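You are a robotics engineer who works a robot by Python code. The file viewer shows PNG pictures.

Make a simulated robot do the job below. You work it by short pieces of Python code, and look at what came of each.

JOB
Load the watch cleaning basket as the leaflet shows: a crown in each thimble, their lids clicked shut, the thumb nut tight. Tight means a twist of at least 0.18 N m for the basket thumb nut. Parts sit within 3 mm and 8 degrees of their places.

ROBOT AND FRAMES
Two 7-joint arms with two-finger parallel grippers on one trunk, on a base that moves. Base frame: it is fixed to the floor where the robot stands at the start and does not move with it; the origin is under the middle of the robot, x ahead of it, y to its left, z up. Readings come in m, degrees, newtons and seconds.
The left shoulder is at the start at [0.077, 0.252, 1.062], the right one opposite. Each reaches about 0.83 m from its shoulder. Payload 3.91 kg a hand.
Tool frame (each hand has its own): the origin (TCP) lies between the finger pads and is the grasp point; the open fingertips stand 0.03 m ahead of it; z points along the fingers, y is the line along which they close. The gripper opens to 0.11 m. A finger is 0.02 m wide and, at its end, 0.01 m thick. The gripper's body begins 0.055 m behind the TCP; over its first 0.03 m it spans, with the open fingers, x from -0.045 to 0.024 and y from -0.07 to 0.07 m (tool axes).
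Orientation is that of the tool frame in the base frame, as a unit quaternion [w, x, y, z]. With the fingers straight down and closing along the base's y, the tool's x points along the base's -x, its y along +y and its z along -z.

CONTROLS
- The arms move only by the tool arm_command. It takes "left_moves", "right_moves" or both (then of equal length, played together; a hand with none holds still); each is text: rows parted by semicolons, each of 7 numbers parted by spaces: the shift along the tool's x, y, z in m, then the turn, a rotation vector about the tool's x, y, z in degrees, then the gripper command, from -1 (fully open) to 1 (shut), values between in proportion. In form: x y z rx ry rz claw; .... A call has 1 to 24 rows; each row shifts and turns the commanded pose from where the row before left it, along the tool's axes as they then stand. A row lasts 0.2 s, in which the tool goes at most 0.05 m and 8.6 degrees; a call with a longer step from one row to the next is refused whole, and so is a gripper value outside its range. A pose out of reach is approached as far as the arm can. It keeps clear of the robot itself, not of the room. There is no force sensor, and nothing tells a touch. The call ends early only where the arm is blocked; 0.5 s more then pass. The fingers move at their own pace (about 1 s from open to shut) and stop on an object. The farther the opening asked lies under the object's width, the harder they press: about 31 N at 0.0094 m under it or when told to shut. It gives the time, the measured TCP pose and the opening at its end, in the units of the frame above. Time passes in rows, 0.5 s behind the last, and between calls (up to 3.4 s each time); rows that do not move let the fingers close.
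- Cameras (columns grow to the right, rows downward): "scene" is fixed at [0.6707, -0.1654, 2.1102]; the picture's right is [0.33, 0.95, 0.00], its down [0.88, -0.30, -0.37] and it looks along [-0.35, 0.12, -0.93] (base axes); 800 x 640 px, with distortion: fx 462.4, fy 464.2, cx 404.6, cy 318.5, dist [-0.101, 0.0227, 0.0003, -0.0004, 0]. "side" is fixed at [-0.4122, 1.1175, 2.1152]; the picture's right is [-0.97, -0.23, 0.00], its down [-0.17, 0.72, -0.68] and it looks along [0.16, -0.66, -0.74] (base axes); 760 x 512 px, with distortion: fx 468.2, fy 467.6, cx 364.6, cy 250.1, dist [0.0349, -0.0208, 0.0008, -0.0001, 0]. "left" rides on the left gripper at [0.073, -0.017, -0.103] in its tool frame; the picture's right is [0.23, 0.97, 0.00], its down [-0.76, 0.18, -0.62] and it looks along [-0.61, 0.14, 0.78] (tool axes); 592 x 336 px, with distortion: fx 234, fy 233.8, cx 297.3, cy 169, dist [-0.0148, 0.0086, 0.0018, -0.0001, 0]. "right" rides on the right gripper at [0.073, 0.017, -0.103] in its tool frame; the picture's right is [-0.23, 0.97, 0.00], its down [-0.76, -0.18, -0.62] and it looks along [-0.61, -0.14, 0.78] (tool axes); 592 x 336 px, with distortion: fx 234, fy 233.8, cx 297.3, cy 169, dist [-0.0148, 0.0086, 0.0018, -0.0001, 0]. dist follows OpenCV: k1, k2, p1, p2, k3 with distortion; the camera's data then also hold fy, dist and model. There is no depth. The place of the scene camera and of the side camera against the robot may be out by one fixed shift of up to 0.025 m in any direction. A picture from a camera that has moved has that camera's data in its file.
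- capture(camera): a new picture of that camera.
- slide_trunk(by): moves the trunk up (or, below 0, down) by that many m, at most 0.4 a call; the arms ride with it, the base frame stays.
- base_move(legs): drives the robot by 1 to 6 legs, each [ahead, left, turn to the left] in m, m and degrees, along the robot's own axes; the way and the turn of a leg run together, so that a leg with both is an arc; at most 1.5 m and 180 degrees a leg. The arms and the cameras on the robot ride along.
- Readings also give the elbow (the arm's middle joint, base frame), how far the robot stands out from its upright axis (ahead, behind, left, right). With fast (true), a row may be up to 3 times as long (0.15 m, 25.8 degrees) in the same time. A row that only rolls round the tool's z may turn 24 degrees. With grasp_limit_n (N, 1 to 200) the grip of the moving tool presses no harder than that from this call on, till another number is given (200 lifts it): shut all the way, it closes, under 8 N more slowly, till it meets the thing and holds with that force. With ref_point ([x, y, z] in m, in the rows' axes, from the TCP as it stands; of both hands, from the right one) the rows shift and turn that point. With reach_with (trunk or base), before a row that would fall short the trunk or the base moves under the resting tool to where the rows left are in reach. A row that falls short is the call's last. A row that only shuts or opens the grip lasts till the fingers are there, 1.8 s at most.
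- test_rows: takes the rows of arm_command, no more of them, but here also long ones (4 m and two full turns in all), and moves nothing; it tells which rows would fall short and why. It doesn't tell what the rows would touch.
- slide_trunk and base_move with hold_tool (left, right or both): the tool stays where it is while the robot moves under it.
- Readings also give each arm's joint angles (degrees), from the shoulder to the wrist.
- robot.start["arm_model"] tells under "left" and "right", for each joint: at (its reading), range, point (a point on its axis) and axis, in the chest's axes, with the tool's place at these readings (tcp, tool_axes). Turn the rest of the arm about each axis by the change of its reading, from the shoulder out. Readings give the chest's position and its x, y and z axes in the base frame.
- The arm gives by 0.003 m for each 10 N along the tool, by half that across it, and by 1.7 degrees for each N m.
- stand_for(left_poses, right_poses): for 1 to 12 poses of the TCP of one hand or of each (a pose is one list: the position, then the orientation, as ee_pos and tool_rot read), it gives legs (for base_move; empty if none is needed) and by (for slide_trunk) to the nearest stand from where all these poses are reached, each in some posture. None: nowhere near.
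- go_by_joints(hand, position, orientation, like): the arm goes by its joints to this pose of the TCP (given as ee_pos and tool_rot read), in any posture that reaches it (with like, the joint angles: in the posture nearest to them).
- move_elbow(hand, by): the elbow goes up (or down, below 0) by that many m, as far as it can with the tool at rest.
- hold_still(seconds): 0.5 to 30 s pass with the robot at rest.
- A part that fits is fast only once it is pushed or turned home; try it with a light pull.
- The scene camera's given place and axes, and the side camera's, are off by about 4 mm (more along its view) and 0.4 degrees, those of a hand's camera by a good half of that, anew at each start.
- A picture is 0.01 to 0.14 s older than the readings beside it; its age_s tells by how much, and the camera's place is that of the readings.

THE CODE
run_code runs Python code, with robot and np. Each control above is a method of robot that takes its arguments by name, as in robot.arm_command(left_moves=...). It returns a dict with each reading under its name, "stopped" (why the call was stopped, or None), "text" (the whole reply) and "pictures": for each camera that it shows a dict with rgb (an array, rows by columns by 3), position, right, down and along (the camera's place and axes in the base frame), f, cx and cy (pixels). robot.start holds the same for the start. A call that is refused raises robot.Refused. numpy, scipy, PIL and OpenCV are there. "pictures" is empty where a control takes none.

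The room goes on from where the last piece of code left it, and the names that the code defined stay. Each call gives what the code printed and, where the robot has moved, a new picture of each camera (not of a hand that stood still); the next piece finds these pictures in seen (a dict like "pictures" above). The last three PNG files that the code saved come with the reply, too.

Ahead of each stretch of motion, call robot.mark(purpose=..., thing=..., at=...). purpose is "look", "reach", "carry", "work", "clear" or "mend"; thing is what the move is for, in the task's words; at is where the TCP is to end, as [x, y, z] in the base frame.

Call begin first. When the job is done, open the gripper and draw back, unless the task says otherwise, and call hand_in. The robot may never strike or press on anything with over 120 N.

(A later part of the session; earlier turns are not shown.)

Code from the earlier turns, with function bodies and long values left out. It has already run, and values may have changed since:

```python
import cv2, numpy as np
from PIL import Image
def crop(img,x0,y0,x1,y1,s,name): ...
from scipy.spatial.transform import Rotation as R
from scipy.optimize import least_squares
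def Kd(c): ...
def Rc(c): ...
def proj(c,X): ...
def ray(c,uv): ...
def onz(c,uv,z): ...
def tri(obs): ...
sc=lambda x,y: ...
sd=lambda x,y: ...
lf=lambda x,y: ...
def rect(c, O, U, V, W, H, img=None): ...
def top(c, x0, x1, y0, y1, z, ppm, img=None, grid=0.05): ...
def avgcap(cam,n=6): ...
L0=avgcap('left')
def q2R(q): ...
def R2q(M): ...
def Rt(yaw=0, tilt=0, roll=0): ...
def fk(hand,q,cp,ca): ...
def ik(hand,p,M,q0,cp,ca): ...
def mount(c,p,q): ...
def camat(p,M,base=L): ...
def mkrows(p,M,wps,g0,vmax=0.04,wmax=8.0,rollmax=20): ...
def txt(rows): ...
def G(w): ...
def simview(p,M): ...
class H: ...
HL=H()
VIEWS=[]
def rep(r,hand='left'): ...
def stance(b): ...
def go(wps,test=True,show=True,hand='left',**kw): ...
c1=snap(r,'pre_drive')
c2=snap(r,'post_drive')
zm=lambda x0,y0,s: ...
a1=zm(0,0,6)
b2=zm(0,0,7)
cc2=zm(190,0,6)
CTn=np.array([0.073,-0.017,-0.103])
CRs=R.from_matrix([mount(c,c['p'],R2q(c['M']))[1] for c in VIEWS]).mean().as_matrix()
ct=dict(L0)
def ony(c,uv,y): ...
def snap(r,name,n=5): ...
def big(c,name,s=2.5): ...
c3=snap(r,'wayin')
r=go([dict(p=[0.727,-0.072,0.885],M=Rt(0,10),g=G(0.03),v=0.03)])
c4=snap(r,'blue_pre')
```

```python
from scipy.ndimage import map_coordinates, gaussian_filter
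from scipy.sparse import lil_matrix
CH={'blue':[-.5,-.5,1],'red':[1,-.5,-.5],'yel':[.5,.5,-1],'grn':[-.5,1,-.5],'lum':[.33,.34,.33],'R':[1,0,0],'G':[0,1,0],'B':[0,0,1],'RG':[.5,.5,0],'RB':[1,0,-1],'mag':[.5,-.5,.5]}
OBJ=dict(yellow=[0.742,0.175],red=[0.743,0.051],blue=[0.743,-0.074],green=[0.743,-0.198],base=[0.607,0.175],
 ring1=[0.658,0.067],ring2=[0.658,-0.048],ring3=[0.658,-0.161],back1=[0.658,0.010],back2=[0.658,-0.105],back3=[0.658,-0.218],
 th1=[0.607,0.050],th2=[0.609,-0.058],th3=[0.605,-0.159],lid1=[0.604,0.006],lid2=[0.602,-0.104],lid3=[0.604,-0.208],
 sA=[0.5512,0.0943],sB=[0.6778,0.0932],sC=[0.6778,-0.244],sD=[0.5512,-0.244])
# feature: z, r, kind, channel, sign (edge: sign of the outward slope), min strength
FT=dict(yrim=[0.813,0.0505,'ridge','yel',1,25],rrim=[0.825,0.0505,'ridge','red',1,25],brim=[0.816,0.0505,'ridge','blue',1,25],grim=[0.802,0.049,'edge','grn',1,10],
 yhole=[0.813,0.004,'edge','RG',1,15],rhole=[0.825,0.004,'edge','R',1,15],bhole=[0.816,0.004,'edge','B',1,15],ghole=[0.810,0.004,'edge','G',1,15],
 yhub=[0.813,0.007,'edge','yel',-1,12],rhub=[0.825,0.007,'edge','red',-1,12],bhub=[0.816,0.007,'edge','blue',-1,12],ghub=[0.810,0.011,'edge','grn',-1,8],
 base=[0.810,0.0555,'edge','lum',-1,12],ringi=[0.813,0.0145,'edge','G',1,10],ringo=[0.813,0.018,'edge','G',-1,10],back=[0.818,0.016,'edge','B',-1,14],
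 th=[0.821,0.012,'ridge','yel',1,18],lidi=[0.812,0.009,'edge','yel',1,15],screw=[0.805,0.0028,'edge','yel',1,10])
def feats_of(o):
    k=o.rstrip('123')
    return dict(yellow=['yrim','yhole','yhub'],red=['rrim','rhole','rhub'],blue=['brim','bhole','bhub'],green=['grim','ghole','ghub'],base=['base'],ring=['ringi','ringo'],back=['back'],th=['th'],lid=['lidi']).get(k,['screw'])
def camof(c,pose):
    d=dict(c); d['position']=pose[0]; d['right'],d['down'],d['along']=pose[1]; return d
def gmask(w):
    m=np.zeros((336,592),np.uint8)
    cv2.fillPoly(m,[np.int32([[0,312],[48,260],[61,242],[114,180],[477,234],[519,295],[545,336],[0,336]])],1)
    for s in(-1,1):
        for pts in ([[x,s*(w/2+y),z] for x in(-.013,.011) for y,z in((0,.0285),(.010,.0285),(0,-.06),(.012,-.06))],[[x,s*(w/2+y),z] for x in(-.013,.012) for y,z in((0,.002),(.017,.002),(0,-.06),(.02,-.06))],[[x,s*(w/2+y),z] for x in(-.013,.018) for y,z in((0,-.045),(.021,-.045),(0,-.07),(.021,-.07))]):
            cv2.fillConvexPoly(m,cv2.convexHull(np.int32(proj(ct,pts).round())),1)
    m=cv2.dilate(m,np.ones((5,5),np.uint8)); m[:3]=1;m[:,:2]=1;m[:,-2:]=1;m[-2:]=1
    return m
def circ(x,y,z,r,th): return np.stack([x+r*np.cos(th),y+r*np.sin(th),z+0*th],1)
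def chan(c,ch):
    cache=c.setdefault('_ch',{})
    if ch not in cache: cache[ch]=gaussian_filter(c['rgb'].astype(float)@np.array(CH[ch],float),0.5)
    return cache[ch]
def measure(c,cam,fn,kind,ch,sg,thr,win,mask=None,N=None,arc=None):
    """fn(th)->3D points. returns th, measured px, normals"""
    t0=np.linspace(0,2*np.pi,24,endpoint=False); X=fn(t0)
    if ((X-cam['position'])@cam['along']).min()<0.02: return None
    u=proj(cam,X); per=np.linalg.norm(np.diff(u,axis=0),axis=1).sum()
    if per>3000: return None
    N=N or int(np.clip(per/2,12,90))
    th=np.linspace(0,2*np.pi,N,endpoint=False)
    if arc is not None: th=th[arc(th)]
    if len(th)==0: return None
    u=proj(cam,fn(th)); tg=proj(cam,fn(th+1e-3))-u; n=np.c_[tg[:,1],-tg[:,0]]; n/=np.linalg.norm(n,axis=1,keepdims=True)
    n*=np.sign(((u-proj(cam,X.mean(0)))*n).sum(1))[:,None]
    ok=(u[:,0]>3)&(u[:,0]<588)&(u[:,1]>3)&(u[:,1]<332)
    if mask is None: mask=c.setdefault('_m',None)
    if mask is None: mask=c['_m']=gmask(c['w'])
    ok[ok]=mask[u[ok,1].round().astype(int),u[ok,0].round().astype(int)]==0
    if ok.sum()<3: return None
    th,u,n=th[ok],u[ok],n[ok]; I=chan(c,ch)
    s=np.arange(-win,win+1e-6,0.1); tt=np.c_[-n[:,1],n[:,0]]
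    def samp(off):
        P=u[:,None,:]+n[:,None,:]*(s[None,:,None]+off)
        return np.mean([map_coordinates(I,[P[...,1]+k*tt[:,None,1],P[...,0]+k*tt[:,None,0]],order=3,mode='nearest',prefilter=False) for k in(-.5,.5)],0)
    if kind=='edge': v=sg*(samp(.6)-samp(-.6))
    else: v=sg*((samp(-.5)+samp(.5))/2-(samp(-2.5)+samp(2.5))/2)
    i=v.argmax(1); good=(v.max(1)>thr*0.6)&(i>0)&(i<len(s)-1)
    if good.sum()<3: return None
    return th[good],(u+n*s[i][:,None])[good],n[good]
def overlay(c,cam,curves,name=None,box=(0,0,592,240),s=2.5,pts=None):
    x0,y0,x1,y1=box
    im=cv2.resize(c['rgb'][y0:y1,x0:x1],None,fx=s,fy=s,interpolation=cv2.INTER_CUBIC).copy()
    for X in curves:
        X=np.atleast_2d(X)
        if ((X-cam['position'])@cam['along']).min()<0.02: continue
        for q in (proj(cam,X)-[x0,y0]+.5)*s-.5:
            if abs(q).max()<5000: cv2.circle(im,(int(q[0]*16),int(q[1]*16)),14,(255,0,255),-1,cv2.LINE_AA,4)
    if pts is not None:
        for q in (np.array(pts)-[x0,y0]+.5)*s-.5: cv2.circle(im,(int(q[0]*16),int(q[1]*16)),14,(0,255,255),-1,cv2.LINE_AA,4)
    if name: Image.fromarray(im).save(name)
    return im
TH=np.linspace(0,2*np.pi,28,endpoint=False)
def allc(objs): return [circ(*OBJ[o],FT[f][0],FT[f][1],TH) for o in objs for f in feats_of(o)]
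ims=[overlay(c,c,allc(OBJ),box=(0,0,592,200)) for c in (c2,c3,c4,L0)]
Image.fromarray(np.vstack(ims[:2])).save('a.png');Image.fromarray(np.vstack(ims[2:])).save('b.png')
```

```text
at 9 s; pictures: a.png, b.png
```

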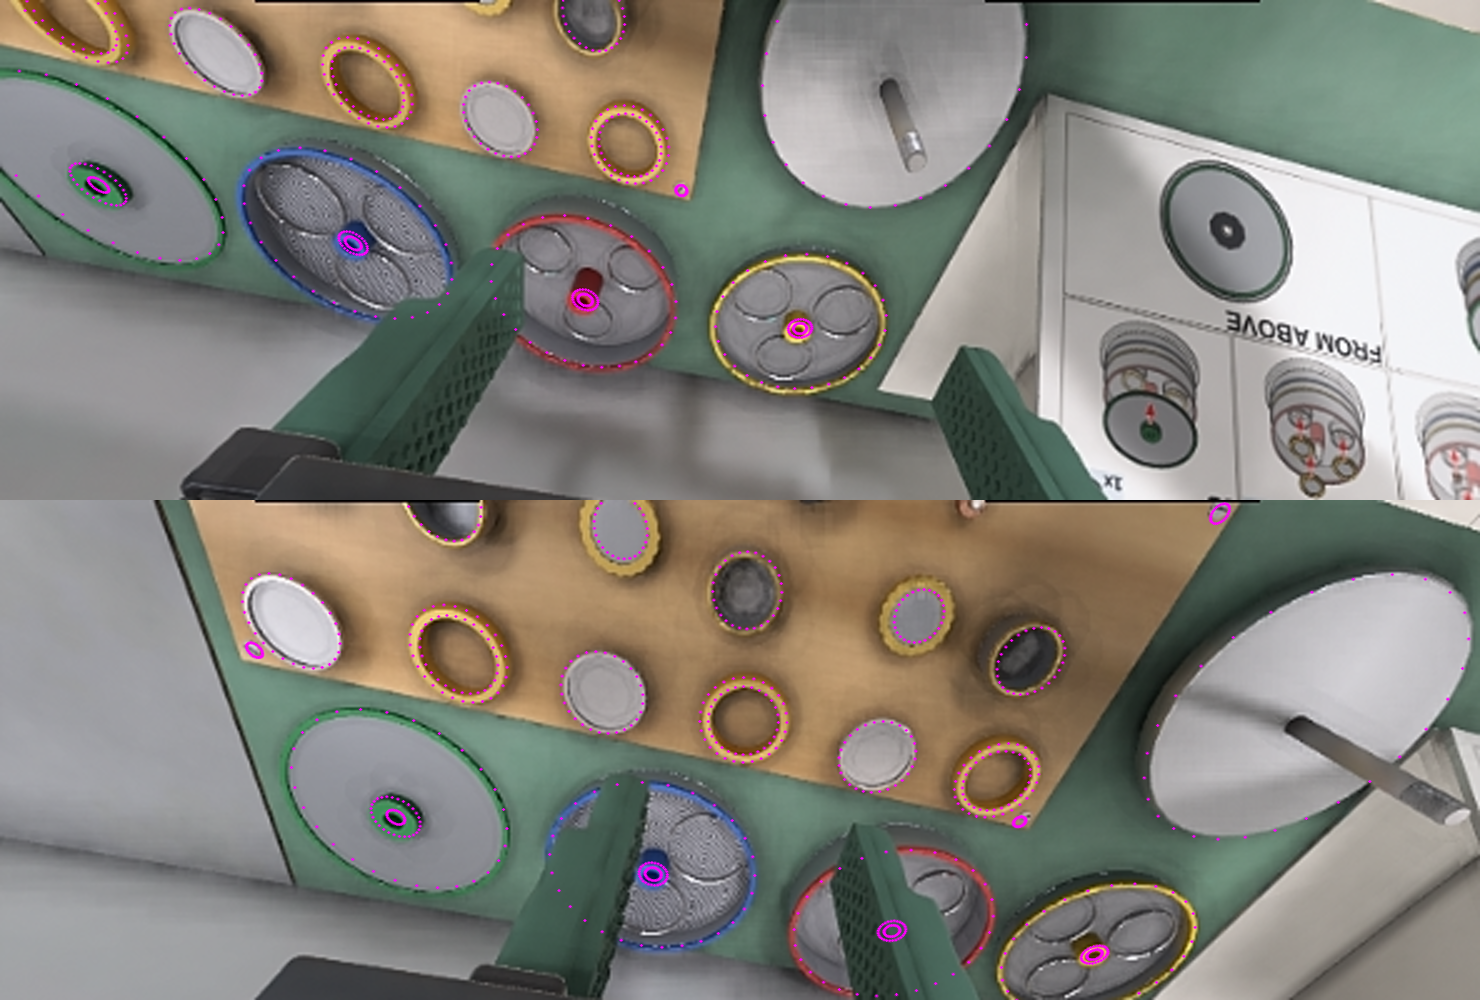

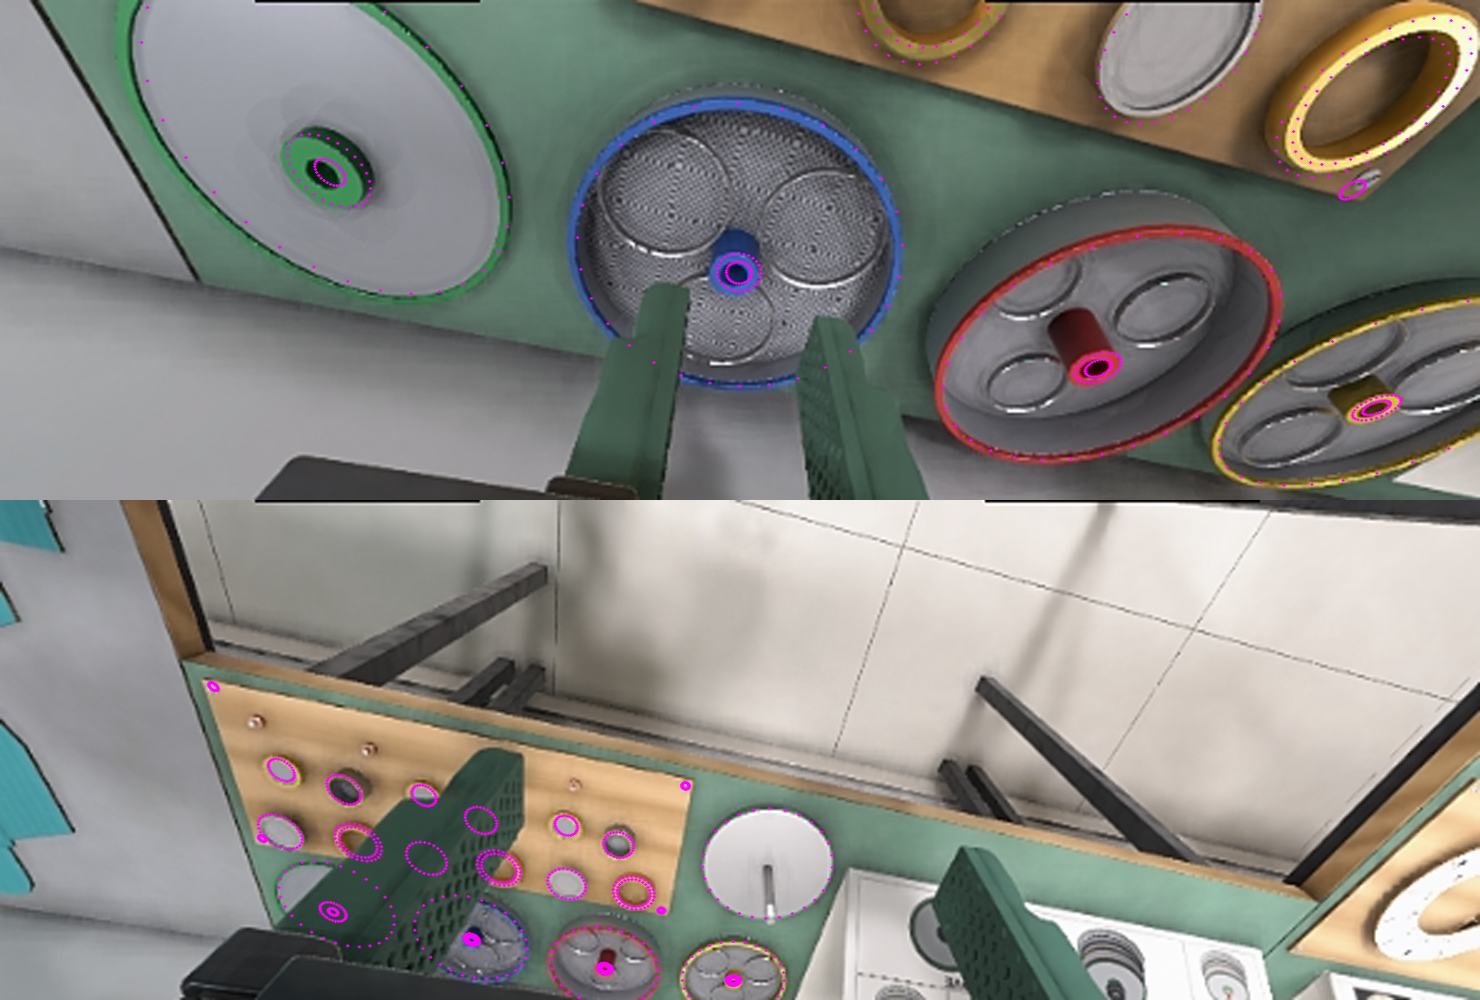

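```python
OBJ['sB']=[0.6775,0.0945]
MT=CTn.copy();MR=CRs.copy()   # mount: camera position in tool, rows = camera axes in tool
def readpose(c):
    # mean of the TCP reading and the camera reading
    M2=Rc(c).T@CRs; M=R.from_matrix([c['M'],M2]).mean().as_matrix()
    return 0.5*(c['p']+c['position']-M@CTn),M
def cam_from_tool(c,p,M,mt=None,mr=None):
    mt=MT if mt is None else mt; mr=MR if mr is None else mr
    return camof(c,(p+M@mt,mr@M.T))
def fproj(pos,A,X,fs=1.0):
    Xc=(X-pos)@A.T; x=Xc[:,0]/Xc[:,2]; y=Xc[:,1]/Xc[:,2]; r2=x*x+y*y
    k=1-0.0148*r2+0.0086*r2*r2
    return np.c_[234*fs*(x*k+2*0.0018*x*y-0.0001*(r2+2*x*x))+297.3,233.8*fs*(y*k+0.0018*(r2+2*y*y)-2*0.0001*x*y)+169]
def rv(v): return R.from_rotvec(v).as_matrix()
FING=[([1,-1],0.11,[208.9,101.0]),([-1,-1],0.11,[209.2,129.7]),([1,1],0.11,[384.3,137.7]),([-1,1],0.11,[372.3,161.0])]
for c in VIEWS:
    c['tp'],c['tM']=readpose(c); c['objs']=list(OBJ)
def BA(views,win,free_obj=None,free_ft=None,verbose=True):
    global MT,MR
    obs=[]
    for vi,c in enumerate(views):
        cam=cam_from_tool(c,c['tp'],c['tM'])
        for o in c['objs']:
            for f in feats_of(o):
                z,r_,kind,ch,sg,thr=FT[f]
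                if r_/np.linalg.norm(cam['position']-[*OBJ[o],z])*234<2.2: continue
                m=measure(c,cam,lambda t:circ(*OBJ[o],z,r_,t),kind,ch,sg,thr,win)
                if m: obs.append((vi,o,f)+m)
    os_=sorted({o[1] for o in obs}) if free_obj is None else free_obj
    fs_=sorted({o[2] for o in obs}) if free_ft is None else free_ft
    nv=len(views);io=7+6*nv;jf=io+2*len(os_);n=jf+2*len(fs_)
    rp=[readpose(c) for c in views]
    def unpack(x):
        mt=MT+x[:3]*1e-3; mr=MR@rv(x[3:6]*1e-2)
        ps=[(c['tp']+x[7+6*i:10+6*i]*1e-3,rv(x[10+6*i:13+6*i]*1e-2)@c['tM']) for i,c in enumerate(views)]
        ob=dict(OBJ);ob.update({o:np.array(OBJ[o])+x[io+2*i:io+2*i+2]*1e-3 for i,o in enumerate(os_)})
        ft={f:np.array(FT[f][:2]) for f in FT};ft.update({f:np.array(FT[f][:2])+x[jf+2*i:jf+2*i+2]*1e-3 for i,f in enumerate(fs_)})
        return mt,mr,ps,ob,ft
    def res(x,split=False):
        mt,mr,ps,ob,ft=unpack(x);out=[]
        cams=[(p+M@mt,mr@M.T) for p,M in ps]
        for vi,o,f,th,u,nn in obs:
            out.append(((fproj(*cams[vi],circ(*ob[o],*ft[f],th))-u)*nn).sum(1))
        if split: return out
        e=np.concatenate(out); e=np.sign(e)*np.sqrt(2*0.09*np.log1p(e*e/0.09)/2)/0.8
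        pr=[]
        for (p,M),(p0,M0) in zip(ps,rp): pr+=[(p-p0)/0.0006,R.from_matrix(M@M0.T).as_rotvec(degrees=True)/0.12]
        pr+=[(mt-CTn)/0.0025,R.from_matrix(CRs.T@mr).as_rotvec(degrees=True)/0.25]
        X=np.array([[s[0]*(0.0095+x[6]*1e-3),s[1]*w/2,0.03] for s,w,u in FING]); pr+=[((fproj(mt,mr,X)-[u for s,w,u in FING])/0.4).ravel()]
        pr+=[x[io:]/5]
        return np.concatenate([e]+pr)
    s=least_squares(res,np.zeros(n),method='lm',max_nfev=12*(n+1))
    out=res(s.x,True)
    MT,MR,ps,ob,ft=unpack(s.x)
    for c,(p,M) in zip(views,ps): c['tp'],c['tM']=p,M
    for o in os_: OBJ[o]=list(ob[o])
    for f in fs_: FT[f][:2]=list(ft[f])
    if verbose:
        print('mount',MT,R.from_matrix(CRs.T@MR).as_rotvec(degrees=True).round(2),'fw',0.0095+s.x[6]*1e-3,'med',np.median(np.abs(np.concatenate(out))).round(3))
        for c,(p0,M0) in zip(views,rp):
            s_=''
            if 'cmd' in c: s_='vs cmd %s %s'%(((c['tp']-c['cmd'][0])*1e3).round(1),R.from_matrix(c['tM']@c['cmd'][1].T).as_rotvec(degrees=True).round(2))
            print(c['name'],'vs read',((c['tp']-p0)*1e3).round(1),R.from_matrix(c['tM']@M0.T).as_rotvec(degrees=True).round(2),s_)
        print({o:np.round(OBJ[o],4).tolist() for o in os_}); print({f:np.round(FT[f][:2],4).tolist() for f in fs_})
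    return obs,out
import time;t=time.time()
BV=[L0,c1,c2,c3,c4]
BA(BV,3,verbose=False);BA(BV,2,verbose=False);obs,out=BA(BV,1.5);print(time.time()-t)
def vcam(c): return cam_from_tool(c,c['tp'],c['tM'])
ims=[overlay(c,vcam(c),allc(OBJ),box=(0,0,592,200)) for c in (c2,c3,c4,c1)]
Image.fromarray(np.vstack(ims[:2])).save('a.png');Image.fromarray(np.vstack(ims[2:])).save('b.png')
```

```text
mount [ 0.0729 -0.0172 -0.1001] [ 0.1   0.01 -0.22] fw 0.00958917821773667 med 0.1
start vs read [ 0.1 -0.  -0. ] [ 0.   -0.   -0.03] 
pre_drive vs read [-0.  -0.2  0. ] [ 0.    0.03 -0.03] 
post_drive vs read [-0.4  0.3  0. ] [-0.07 -0.06  0.05] vs cmd [ 0.1 -0.4  0.6] [-0.04 -0.05  0.09]
wayin vs read [ 0.2 -0.4  0.1] [ 0.12  0.02 -0.03] vs cmd [ 0.4 -0.6  0.1] [ 0.15 -0.23  0.14]
blue_pre vs read [ 0.1  0.3 -0.1] [ 0.01  0.01 -0.06] vs cmd [ 0.8 -1.2  0.4] [ 0.09 -0.14  0.11]
{'back1': [0.658, 0.0093], 'back2': [0.6582, -0.1047], 'back3': [0.6582, -0.2186], 'base': [0.607, 0.1747], 'blue': [0.7449, -0.0758], 'green': [0.7445, -0.2002], 'lid1': [0.6051, 0.0049], 'lid2': [0.603, -0.1045], 'lid3': [0.6044, -0.2074], 'red': [0.7449, 0.0493], 'ring1': [0.658, 0.0664], 'ring2': [0.6581, -0.0477], 'ring3': [0.6581, -0.1616], 'sB': [0.6761, 0.0932], 'th1': [0.6082, 0.0483], 'th2': [0.6109, -0.0592], 'th3': [0.6055, -0.1599], 'yellow': [0.7449, 0.1743]}
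{'back': [0.8146, 0.0161], 'base': [0.8087, 0.0548], 'bhole': [0.8135, 0.0041], 'bhub': [0.8135, 0.0079], 'brim': [0.813, 0.0507], 'ghole': [0.8073, 0.0043], 'ghub': [0.8071, 0.0108], 'grim': [0.8009, 0.0485], 'lidi': [0.8096, 0.0095], 'rhole': [0.8225, 0.0041], 'rhub': [0.8224, 0.008], 'ringi': [0.8115, 0.0144], 'ringo': [0.8115, 0.0175], 'rrim': [0.8219, 0.0507], 'screw': [0.8027, 0.003], 'th': [0.8169, 0.0124], 'yhole': [0.8106, 0.004], 'yhub': [0.8104, 0.008], 'yrim': [0.81, 0.0507]}
90.67512345314026
at 9 s; pictures: a.png, b.png
```

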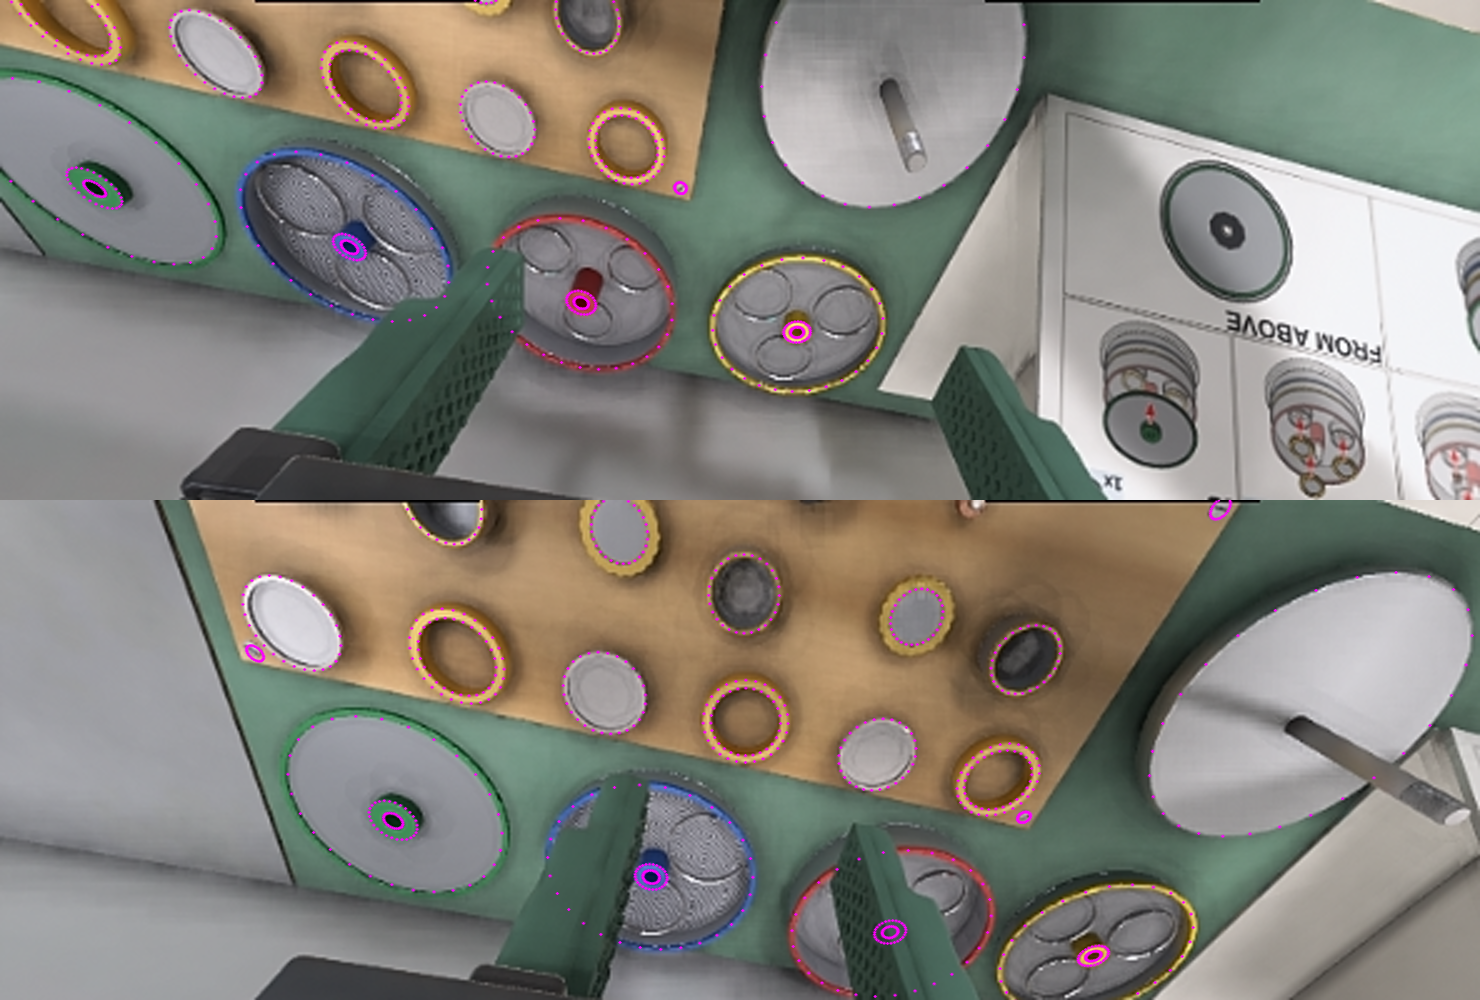

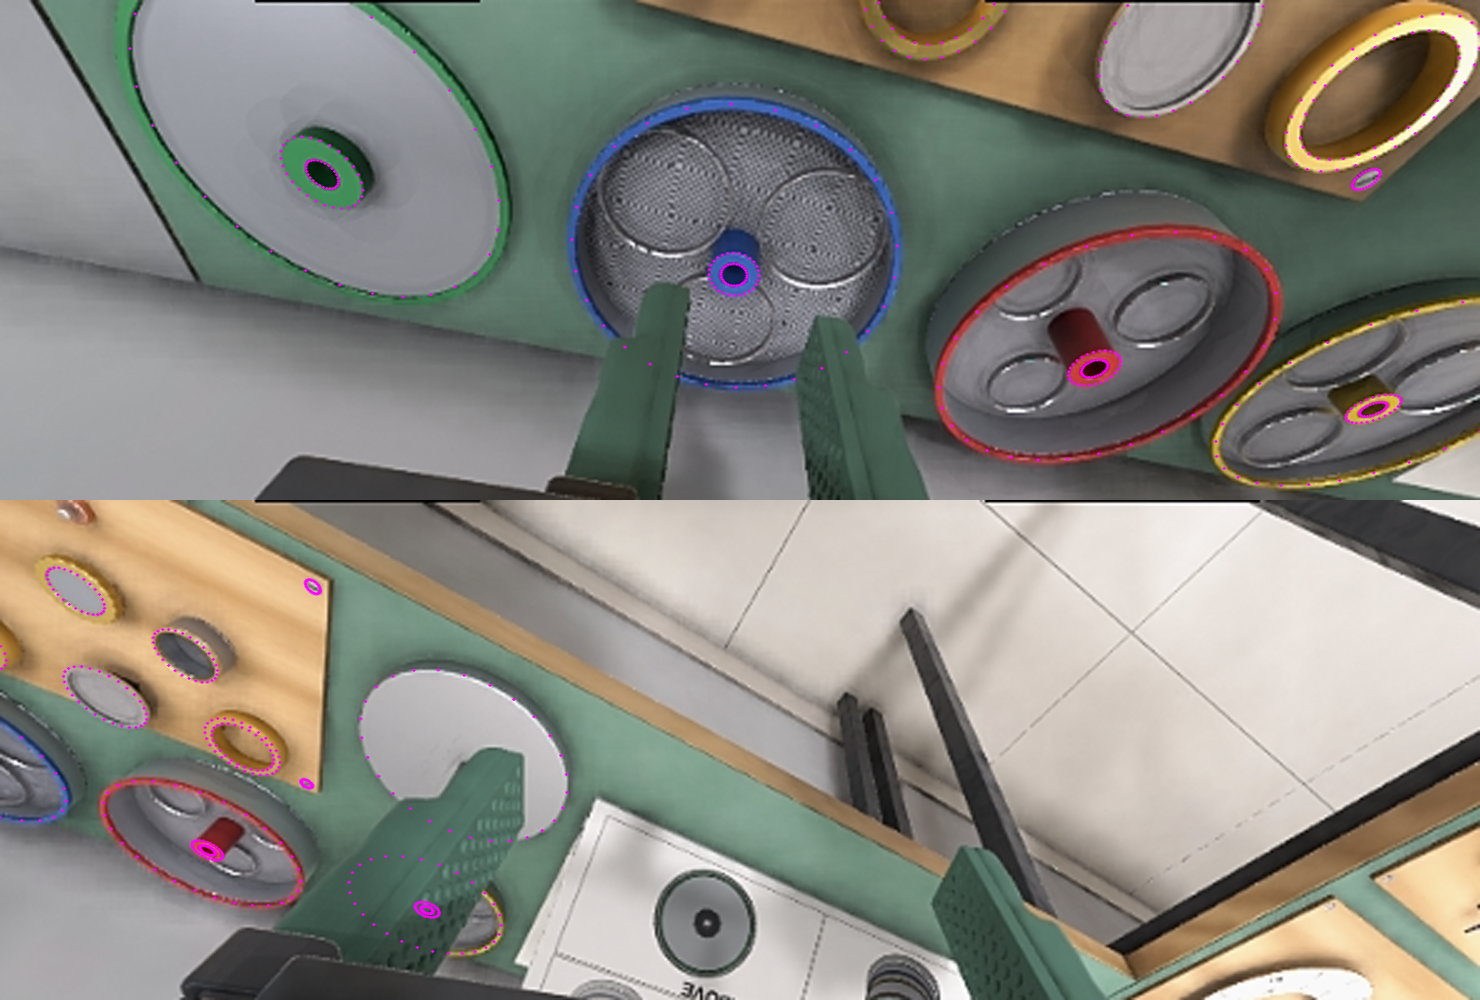

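```python
ZT=0.7985
def topo(c,xy,z,half=0.06,ppm=5000,circles=(),cam=None):
    cam=cam or vcam(c)
    im=top(cam,xy[0]-half,xy[0]+half,xy[1]-half,xy[1]+half,z,ppm,grid=0)
    for (x,y,r_) in circles:
        for t in np.linspace(0,2*np.pi,36,endpoint=False):
            cv2.circle(im,(int(((xy[1]+half-(y+r_*np.sin(t)))*ppm-.5)*16),int(((xy[0]+half-(x+r_*np.cos(t)))*ppm-.5)*16)),16,(255,0,255),-1,cv2.LINE_AA,4)
    return im
def pk(o,yaw=0,rad=0.0285): return [(OBJ[o][0]+rad*np.cos(np.radians(yaw+a)),OBJ[o][1]+rad*np.sin(np.radians(yaw+a))) for a in(0,120,240)]
ims=[]
for o,r_ in (('blue',0.020),('yellow',0.018),('red',0.015)):
    ims.append(np.vstack([topo(c,OBJ[o],ZT+0.003,ppm=4200,circles=[(*p,r_) for p in pk(o)]) for c in (c2,c4)]))
Image.fromarray(np.hstack(ims)).save('a.png')
bx,by=OBJ['base']
cur=[circ(bx,by,z,0.0035,TH) for z in (0.8085,0.881)]
Image.fromarray(np.hstack([overlay(c2,vcam(c2),cur,box=(335,15,385,85),s=12),overlay(c3,vcam(c3),cur,box=(505,70,592,140),s=12)])).save('b.png')
print(tri([(vcam(c2),cc2(1058,388)),(vcam(c3),np.array([1457,314])/2.5-0.3)]))
```

```text
(array([0.6064, 0.1742, 0.8815]), [array([ 0.1, -0.3]), array([-0.2,  0.3])])
at 9 s; pictures: a.png, b.png
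```

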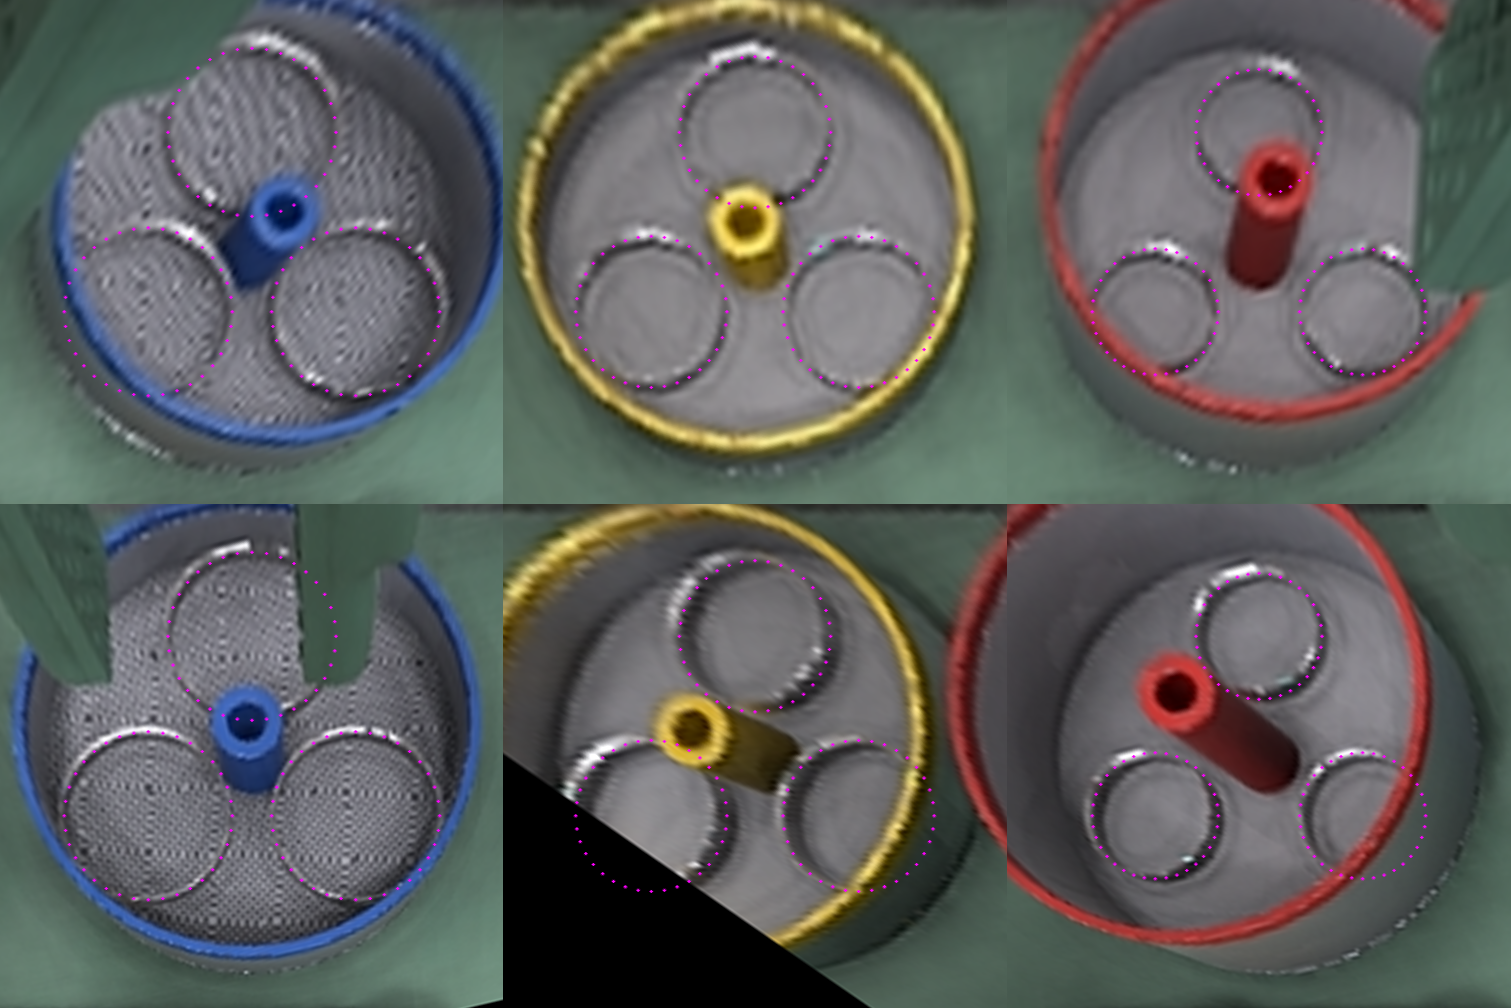

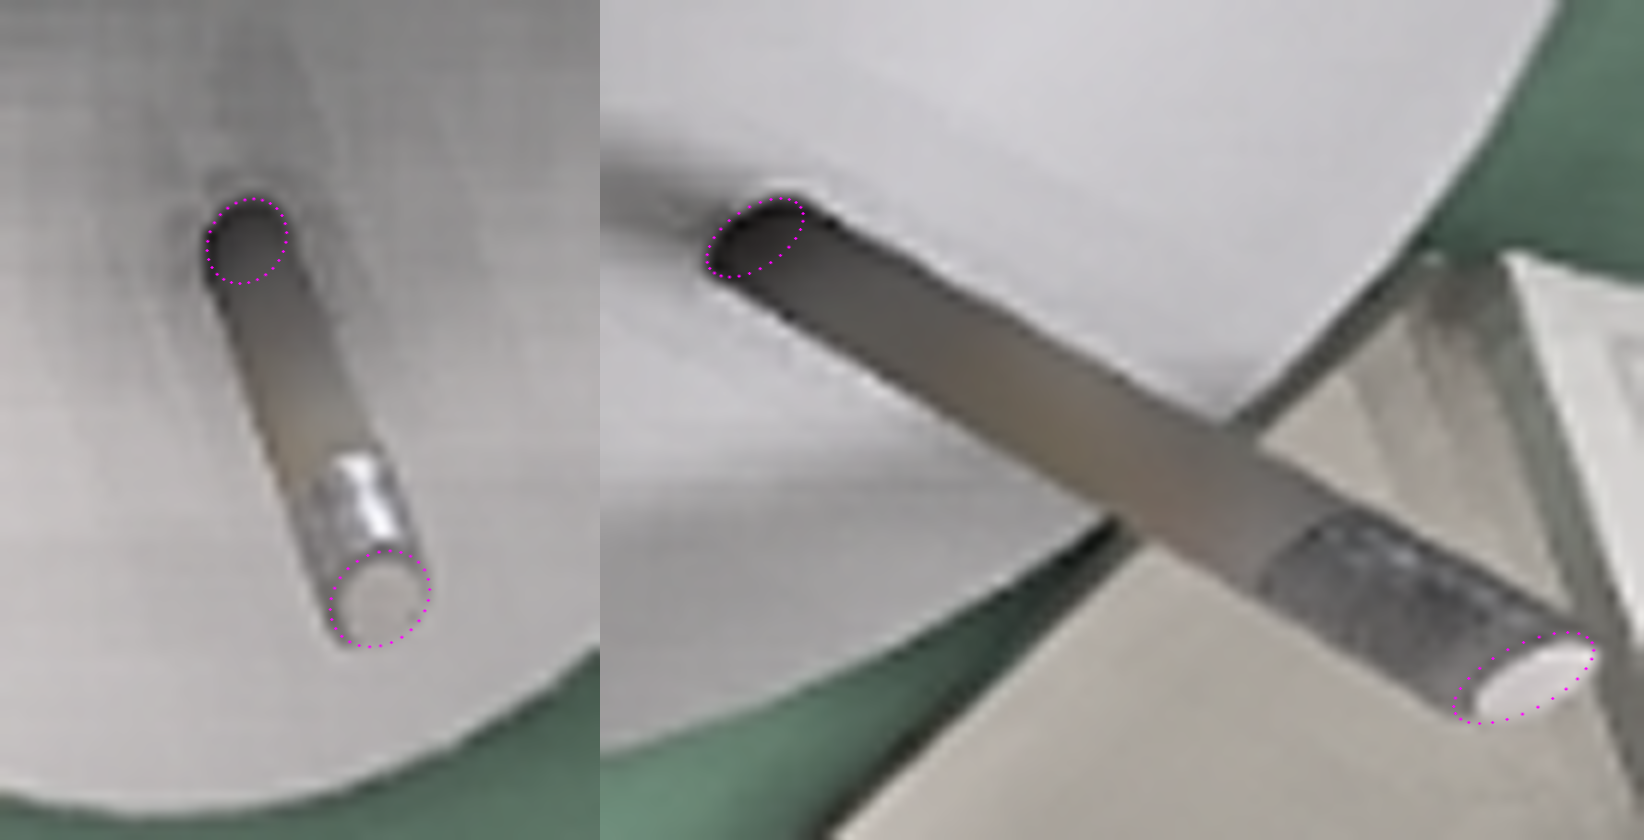

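```python
def robust(e,s=0.3): return np.sign(e)*np.sqrt(s*s*np.log1p(e*e/(s*s)))
EXTRA=[]   # extra fixed landmarks: (fn,kind,ch,sg,thr)
def curves_for(objs):
    L_=[]
    for o in objs:
        for f in feats_of(o):
            z,r_,kind,ch,sg,thr=FT[f]; x,y=OBJ[o]; z=z+DZ.get(o,0)
            L_.append((o,(lambda t,x=x,y=y,z=z,r_=r_:circ(x,y,z,r_,t)),kind,ch,sg,thr,r_))
    return L_
DZ={}
def localize(c,objs=None,mask=None,init=None,wins=(3,2,1.5),verbose=True):
    objs=objs if objs is not None else PRESENT
    p0,M0=readpose(c); p,M=init or (p0.copy(),M0.copy())
    for win in wins:
        cam=cam_from_tool(c,p,M);obs=[]
        for o,fn,kind,ch,sg,thr,r_ in curves_for(objs):
            if r_/np.linalg.norm(cam['position']-fn(np.zeros(1))[0])*234<2.2: continue
            m=measure(c,cam,fn,kind,ch,sg,thr,win,mask)
            if m: obs.append((o,fn(m[0]),m[1],m[2]))
        X=np.vstack([o[1] for o in obs]);u=np.vstack([o[2] for o in obs]);nn=np.vstack([o[3] for o in obs])
        def res(x,raw=False):
            pp=p+x[:3]*1e-3;MM=rv(x[3:]*1e-2)@M
            e=((fproj(pp+MM@MT,MR@MM.T,X)-u)*nn).sum(1)
            if raw: return e
            return np.r_[robust(e,0.3 if win<2.5 else 0.8)/0.6,(pp-p0)/0.0007,R.from_matrix(MM@M0.T).as_rotvec(degrees=True)/0.12]
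        s=least_squares(res,np.zeros(6),method='lm'); e=res(s.x,True)
        p=p+s.x[:3]*1e-3;M=rv(s.x[3:]*1e-2)@M
    c['tp'],c['tM'],c['objs']=p,M,list(objs)
    if verbose:
        sd=np.sqrt(np.diag(np.linalg.inv(s.jac.T@s.jac)))[:3]
        print('  loc',c['name'],p,'n',len(e),'med %.2f'%np.median(abs(e)),'sd',sd.round(2),'vs read',((p-p0)*1e3).round(1),'vs cmd',((p-c['cmd'][0])*1e3).round(2),R.from_matrix(M@c['cmd'][1].T).as_rotvec(degrees=True).round(2))
    return p,M
PRESENT=[o for o in OBJ if o not in('sA','sC','sD')]
c5=snap(r,'blue_pre2'); print(np.abs(c5['rgb'].astype(float)-c4['rgb']).mean())
localize(c4);localize(c5)
for c in (c3,c4):
    a,b,_=fk('left',c['q'],*c['chest']); print('fk vs true',(a-c['tp'])*1e3)
```

```text
cam-derived dp [ 0.3 -1.2  0.7] dR [ 0.05 -0.08  0.1 ]
4.054434456778207
  loc blue_pre [ 0.7278 -0.0732  0.8854] n 758 med 0.10 sd [0.07 0.06 0.04] vs read [ 0.1  0.3 -0.1] vs cmd [ 0.78 -1.15  0.42] [ 0.08 -0.14  0.11]
  loc blue_pre2 [ 0.7278 -0.0732  0.8854] n 758 med 0.10 sd [0.07 0.06 0.04] vs read [ 0.1  0.3 -0.1] vs cmd [ 0.78 -1.15  0.42] [ 0.09 -0.14  0.11]
fk vs true [-0.4678 -0.0747 -0.1673]
fk vs true [-0.1851 -0.0782  0.2239]
at 9 s; pictures: none, as the robot has not moved
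```

```python
def sync(c): HL.p,HL.M=c['tp'].copy(),c['tM'].copy()
def tip2tcp(tip,M): return np.array(tip,float)-0.03*M[:,2]
sync(c5)
M=Rt(0,10); pg=tip2tcp([OBJ['blue'][0]+0.0007,OBJ['blue'][1],0.8055],M)
robot.mark(purpose='reach',thing='blue tray',at=list(pg))
r=go([dict(p=pg+[-0.002,0,0.015],M=M,v=0.025),dict(p=pg,v=0.01),dict(g=1)],grasp_limit_n=15)
c=snap(r,'blue_grip'); PRESENT.remove('blue'); localize(c)
overlay(c,vcam(c),allc(PRESENT+['blue']),'a.png')
```

```text
left t 10.6 stop None p [ 0.7392 -0.076   0.8371] dp mm [-1.2 -0.2  2.1] dR [-0.37  0.02  0.31] w 0.0144 q [119.6, 21.8, -92.7, 78.7, -101.4, 83.1, -103.9]
  cam-derived dp [-0.7  1.7  1.9] dR [-0.34 -0.2   0.13]
  loc blue_grip [ 0.7406 -0.0755  0.8362] n 410 med 0.19 sd [0.04 0.06 0.04] vs read [ 1.1 -0.4 -0.8] vs cmd [0.19 0.24 1.16] [-0.39 -0.03  0.11]
at 11 s; pictures: scene, left, side, a.png
```

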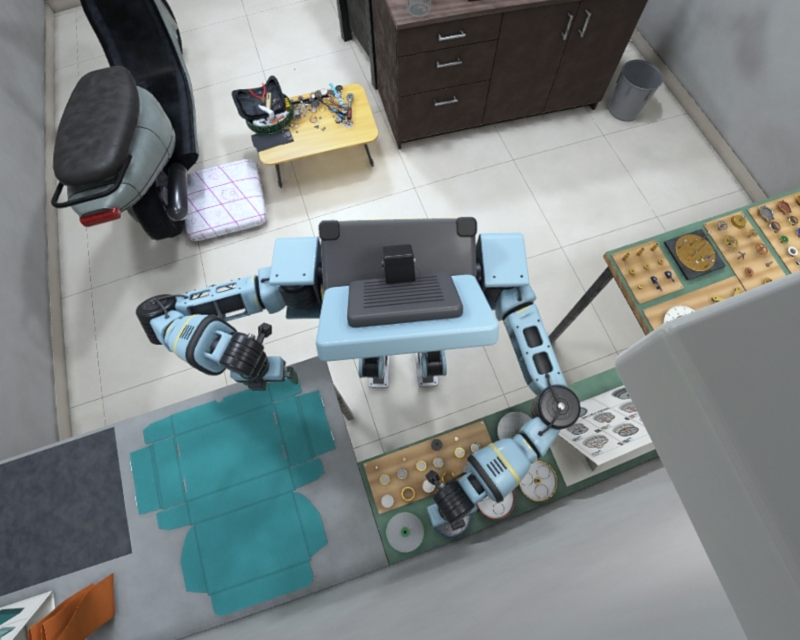

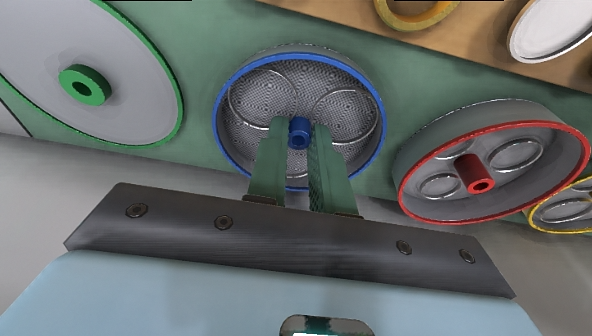

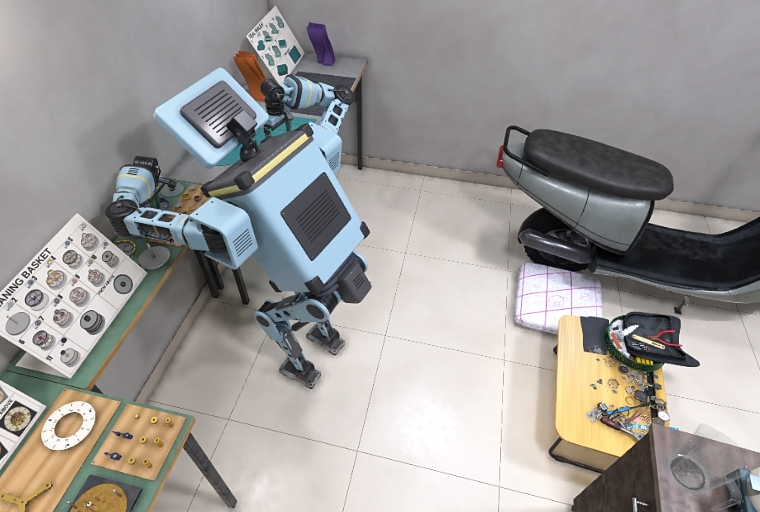

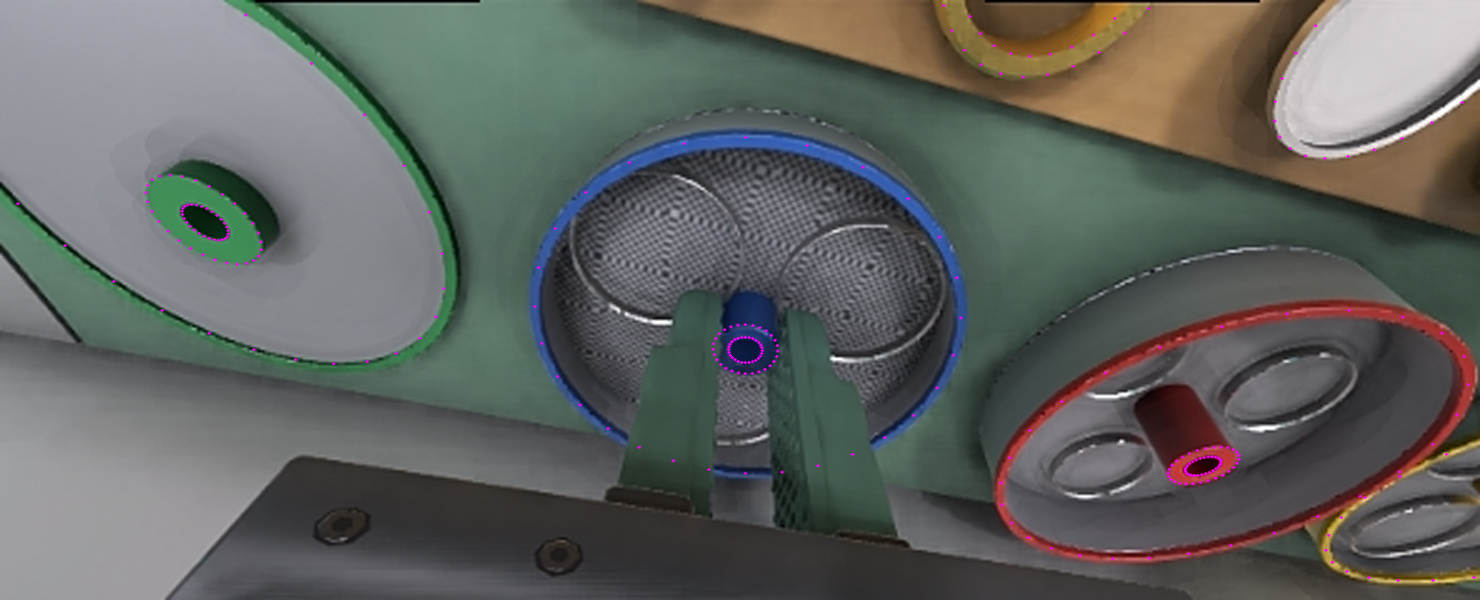

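```python
def bez(p0,M0,p1,M1,h0,h1,vmax=0.042,g=None,gat=0.0,rot=(0.12,0.9),rvec=None,nmin=3,d0=(0,0,1),d1=(0,0,1),wmax=8.3):
    """arc that leaves along d0 and arrives against d1; returns one waypoint a row"""
    p0=np.array(p0,float);p1=np.array(p1,float);t=np.linspace(0,1,400)[:,None]
    B=(1-t)**3*p0+3*(1-t)**2*t*(p0+h0*np.array(d0))+3*(1-t)*t**2*(p1+h1*np.array(d1))+t**3*p1
    s=np.r_[0,np.cumsum(np.linalg.norm(np.diff(B,axis=0),axis=1))];Ltot=s[-1]
    w=R.from_matrix(M1@M0.T).as_rotvec() if rvec is None else np.radians(rvec)
    for n in range(nmin,60):
        u=np.arange(1,n+1)/n; sp=np.minimum(1,np.minimum((np.arange(n)+0.7)/2.2,(n-np.arange(n)-0.4)/2.4)); f=np.cumsum(sp)/sp.sum()
        fr=np.clip((u-rot[0])/(rot[1]-rot[0]),0,1)
        if np.diff(np.r_[0,f]).max()*Ltot<=vmax and np.degrees(np.diff(np.r_[0,fr]).max()*np.linalg.norm(w))<=wmax: break
    out=[]
    for i in range(n):
        d=dict(p=np.array([np.interp(f[i]*Ltot,s,B[:,k]) for k in range(3)]),M=rv(w*fr[i])@M0,v=0.05,w=8.55)
        if g is not None and u[i]>gat: d['g']=g
        out.append(d)
    return out
def heldfit(c,feats,ztop,T0,wins=(3,2,1.5),tiltsd=3,zsd=0.002,mask=None,verbose=True):
    """T0=(centre of the part's top, axes) in the tool frame; feats give z relative to ztop"""
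    cam=camof(c,(MT,MR)); t,A=T0[0].copy(),T0[1].copy()
    for win in wins:
        obs=[]
        for f in feats:
            z,r_,kind,ch,sg,thr=FT[f]; loc=lambda th,z=z,r_=r_:circ(0,0,z-ztop,r_,th)
            m=measure(c,cam,lambda th:loc(th)@A.T+t,kind,ch,sg,thr,win,mask)
            if m: obs.append((loc(m[0]),m[1],m[2]))
        X,u,nn=[np.vstack([o[i] for o in obs]) for i in range(3)]
        def res(x,raw=False):
            tt=t+x[:3]*1e-3;AA=A@rv(np.r_[x[3:]*1e-2,0])
            e=((fproj(MT,MR,X@AA.T+tt)-u)*nn).sum(1)
            if raw: return e
            d=T0[1].T@(tt-T0[0])
            return np.r_[robust(e,0.3 if win<2.5 else 0.8)/0.5,d/[0.003,0.003,zsd],np.degrees(T0[1].T@AA[:,2])[:2]/tiltsd]
        s=least_squares(res,np.zeros(5),method='lm');e=res(s.x,True)
        t=t+s.x[:3]*1e-3;A=A@rv(np.r_[s.x[3:]*1e-2,0])
    if verbose: print('  held',t*1e3,'shift',(T0[1].T@(t-T0[0])*1e3).round(2),'tilt',np.degrees(T0[1].T@A[:,2])[:2].round(2),'n',len(e),'med %.2f'%np.median(abs(e)),'sd',np.sqrt(np.diag(np.linalg.inv(s.jac.T@s.jac))).round(2))
    return t,A
def intool(c,X): return c['tM'].T@(np.array(X)-c['tp']),c['tM'].T.copy()
def heldmask(c,T,r_,h,extra=0.001):
    m=gmask(c['w']); X=np.vstack([circ(0,0,z,r_+extra,TH) for z in(0,-h)])@T[1].T+T[0]
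    cv2.fillConvexPoly(m,cv2.convexHull(np.int32(fproj(MT,MR,X).round())),1); return cv2.dilate(m,np.ones((3,3),np.uint8))
def heldcurves(c,T,feats,ztop): return [(circ(0,0,FT[f][0]-ztop,FT[f][1],TH)@T[1].T+T[0])@c['tM'].T+c['tp'] for f in feats]
cg=c
T=heldfit(cg,['brim','bhole'],0.8135,intool(cg,[*OBJ['blue'],0.8135]))
POST=np.array([*OBJ['base'],0.8815])
M=Rt(0,10); p1=POST+[0,0,0.007+0.015]-M@T[0]
wp=bez(HL.p,HL.M,p1,M,0.14,0.035)
print(np.array([w['p']+M@T[0]-[0,0,0.015] for w in wp]))
robot.mark(purpose='carry',thing='blue tray',at=list(p1-[0,0,0.08]))
r=go(wp); c=snap(r,'blue_over')
T2=heldfit(c,['brim','bhole'],0.8135,T); localize(c,mask=heldmask(c,T2,0.052,0.015))
overlay(c,vcam(c),allc(PRESENT)+heldcurves(c,T2,['brim','bhole'],0.8135),'a.png')
print('hole bottom - post',(c['tp']+c['tM']@(T2[0]-0.015*T2[1][:,2])-POST)*1e3,'axis',np.degrees(c['tM']@T2[1][:,2])[:2])
```

```text
held [-0.7033  0.0663 22.519 ] shift [0.29 0.17 0.66] tilt [0.52 0.24] n 73 med 0.10 sd [0.08 0.06 0.14 0.31 0.44]
[[ 0.7446 -0.075   0.8103]
 [ 0.7404 -0.0673  0.8387]
 [ 0.7285 -0.0458  0.8683]
 [ 0.7126 -0.017   0.8884]
 [ 0.695   0.015   0.9012]
 [ 0.6767  0.0482  0.9087]
 [ 0.6581  0.082   0.9119]
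 [ 0.6394  0.1159  0.9113]
 [ 0.6209  0.1494  0.9058]
 [ 0.6094  0.1703  0.8963]
 [ 0.607   0.1747  0.8885]]
left t 13.1 stop None p [0.6029 0.1732 0.9272] dp mm [ 0.5 -1.5  1.6] dR [-0.36 -0.1   0.2 ] w 0.0143 q [128.5, 71.4, -86.5, 132.9, -91.9, 93.4, -100.7]
  cam-derived dp [0.8 1.4 1. ] dR [-0.32 -0.15  0.07]
  held [-0.6798  0.0627 22.6017] shift [-0.01 -0.   -0.09] tilt [ 0.1  -0.04] n 73 med 0.19 sd [0.09 0.07 0.15 0.35 0.43]
  loc blue_over [0.6025 0.1749 0.9271] n 513 med 0.10 sd [0.16 0.13 0.22] vs read [-0.6  0.4  0.1] vs cmd [0.09 0.2  1.51] [-0.32 -0.06  0.1 ]
hole bottom - post [-0.0557  0.0438  8.43  ] axis [0.5904 0.1331]
at 13 s; pictures: scene, left, side, a.png
```

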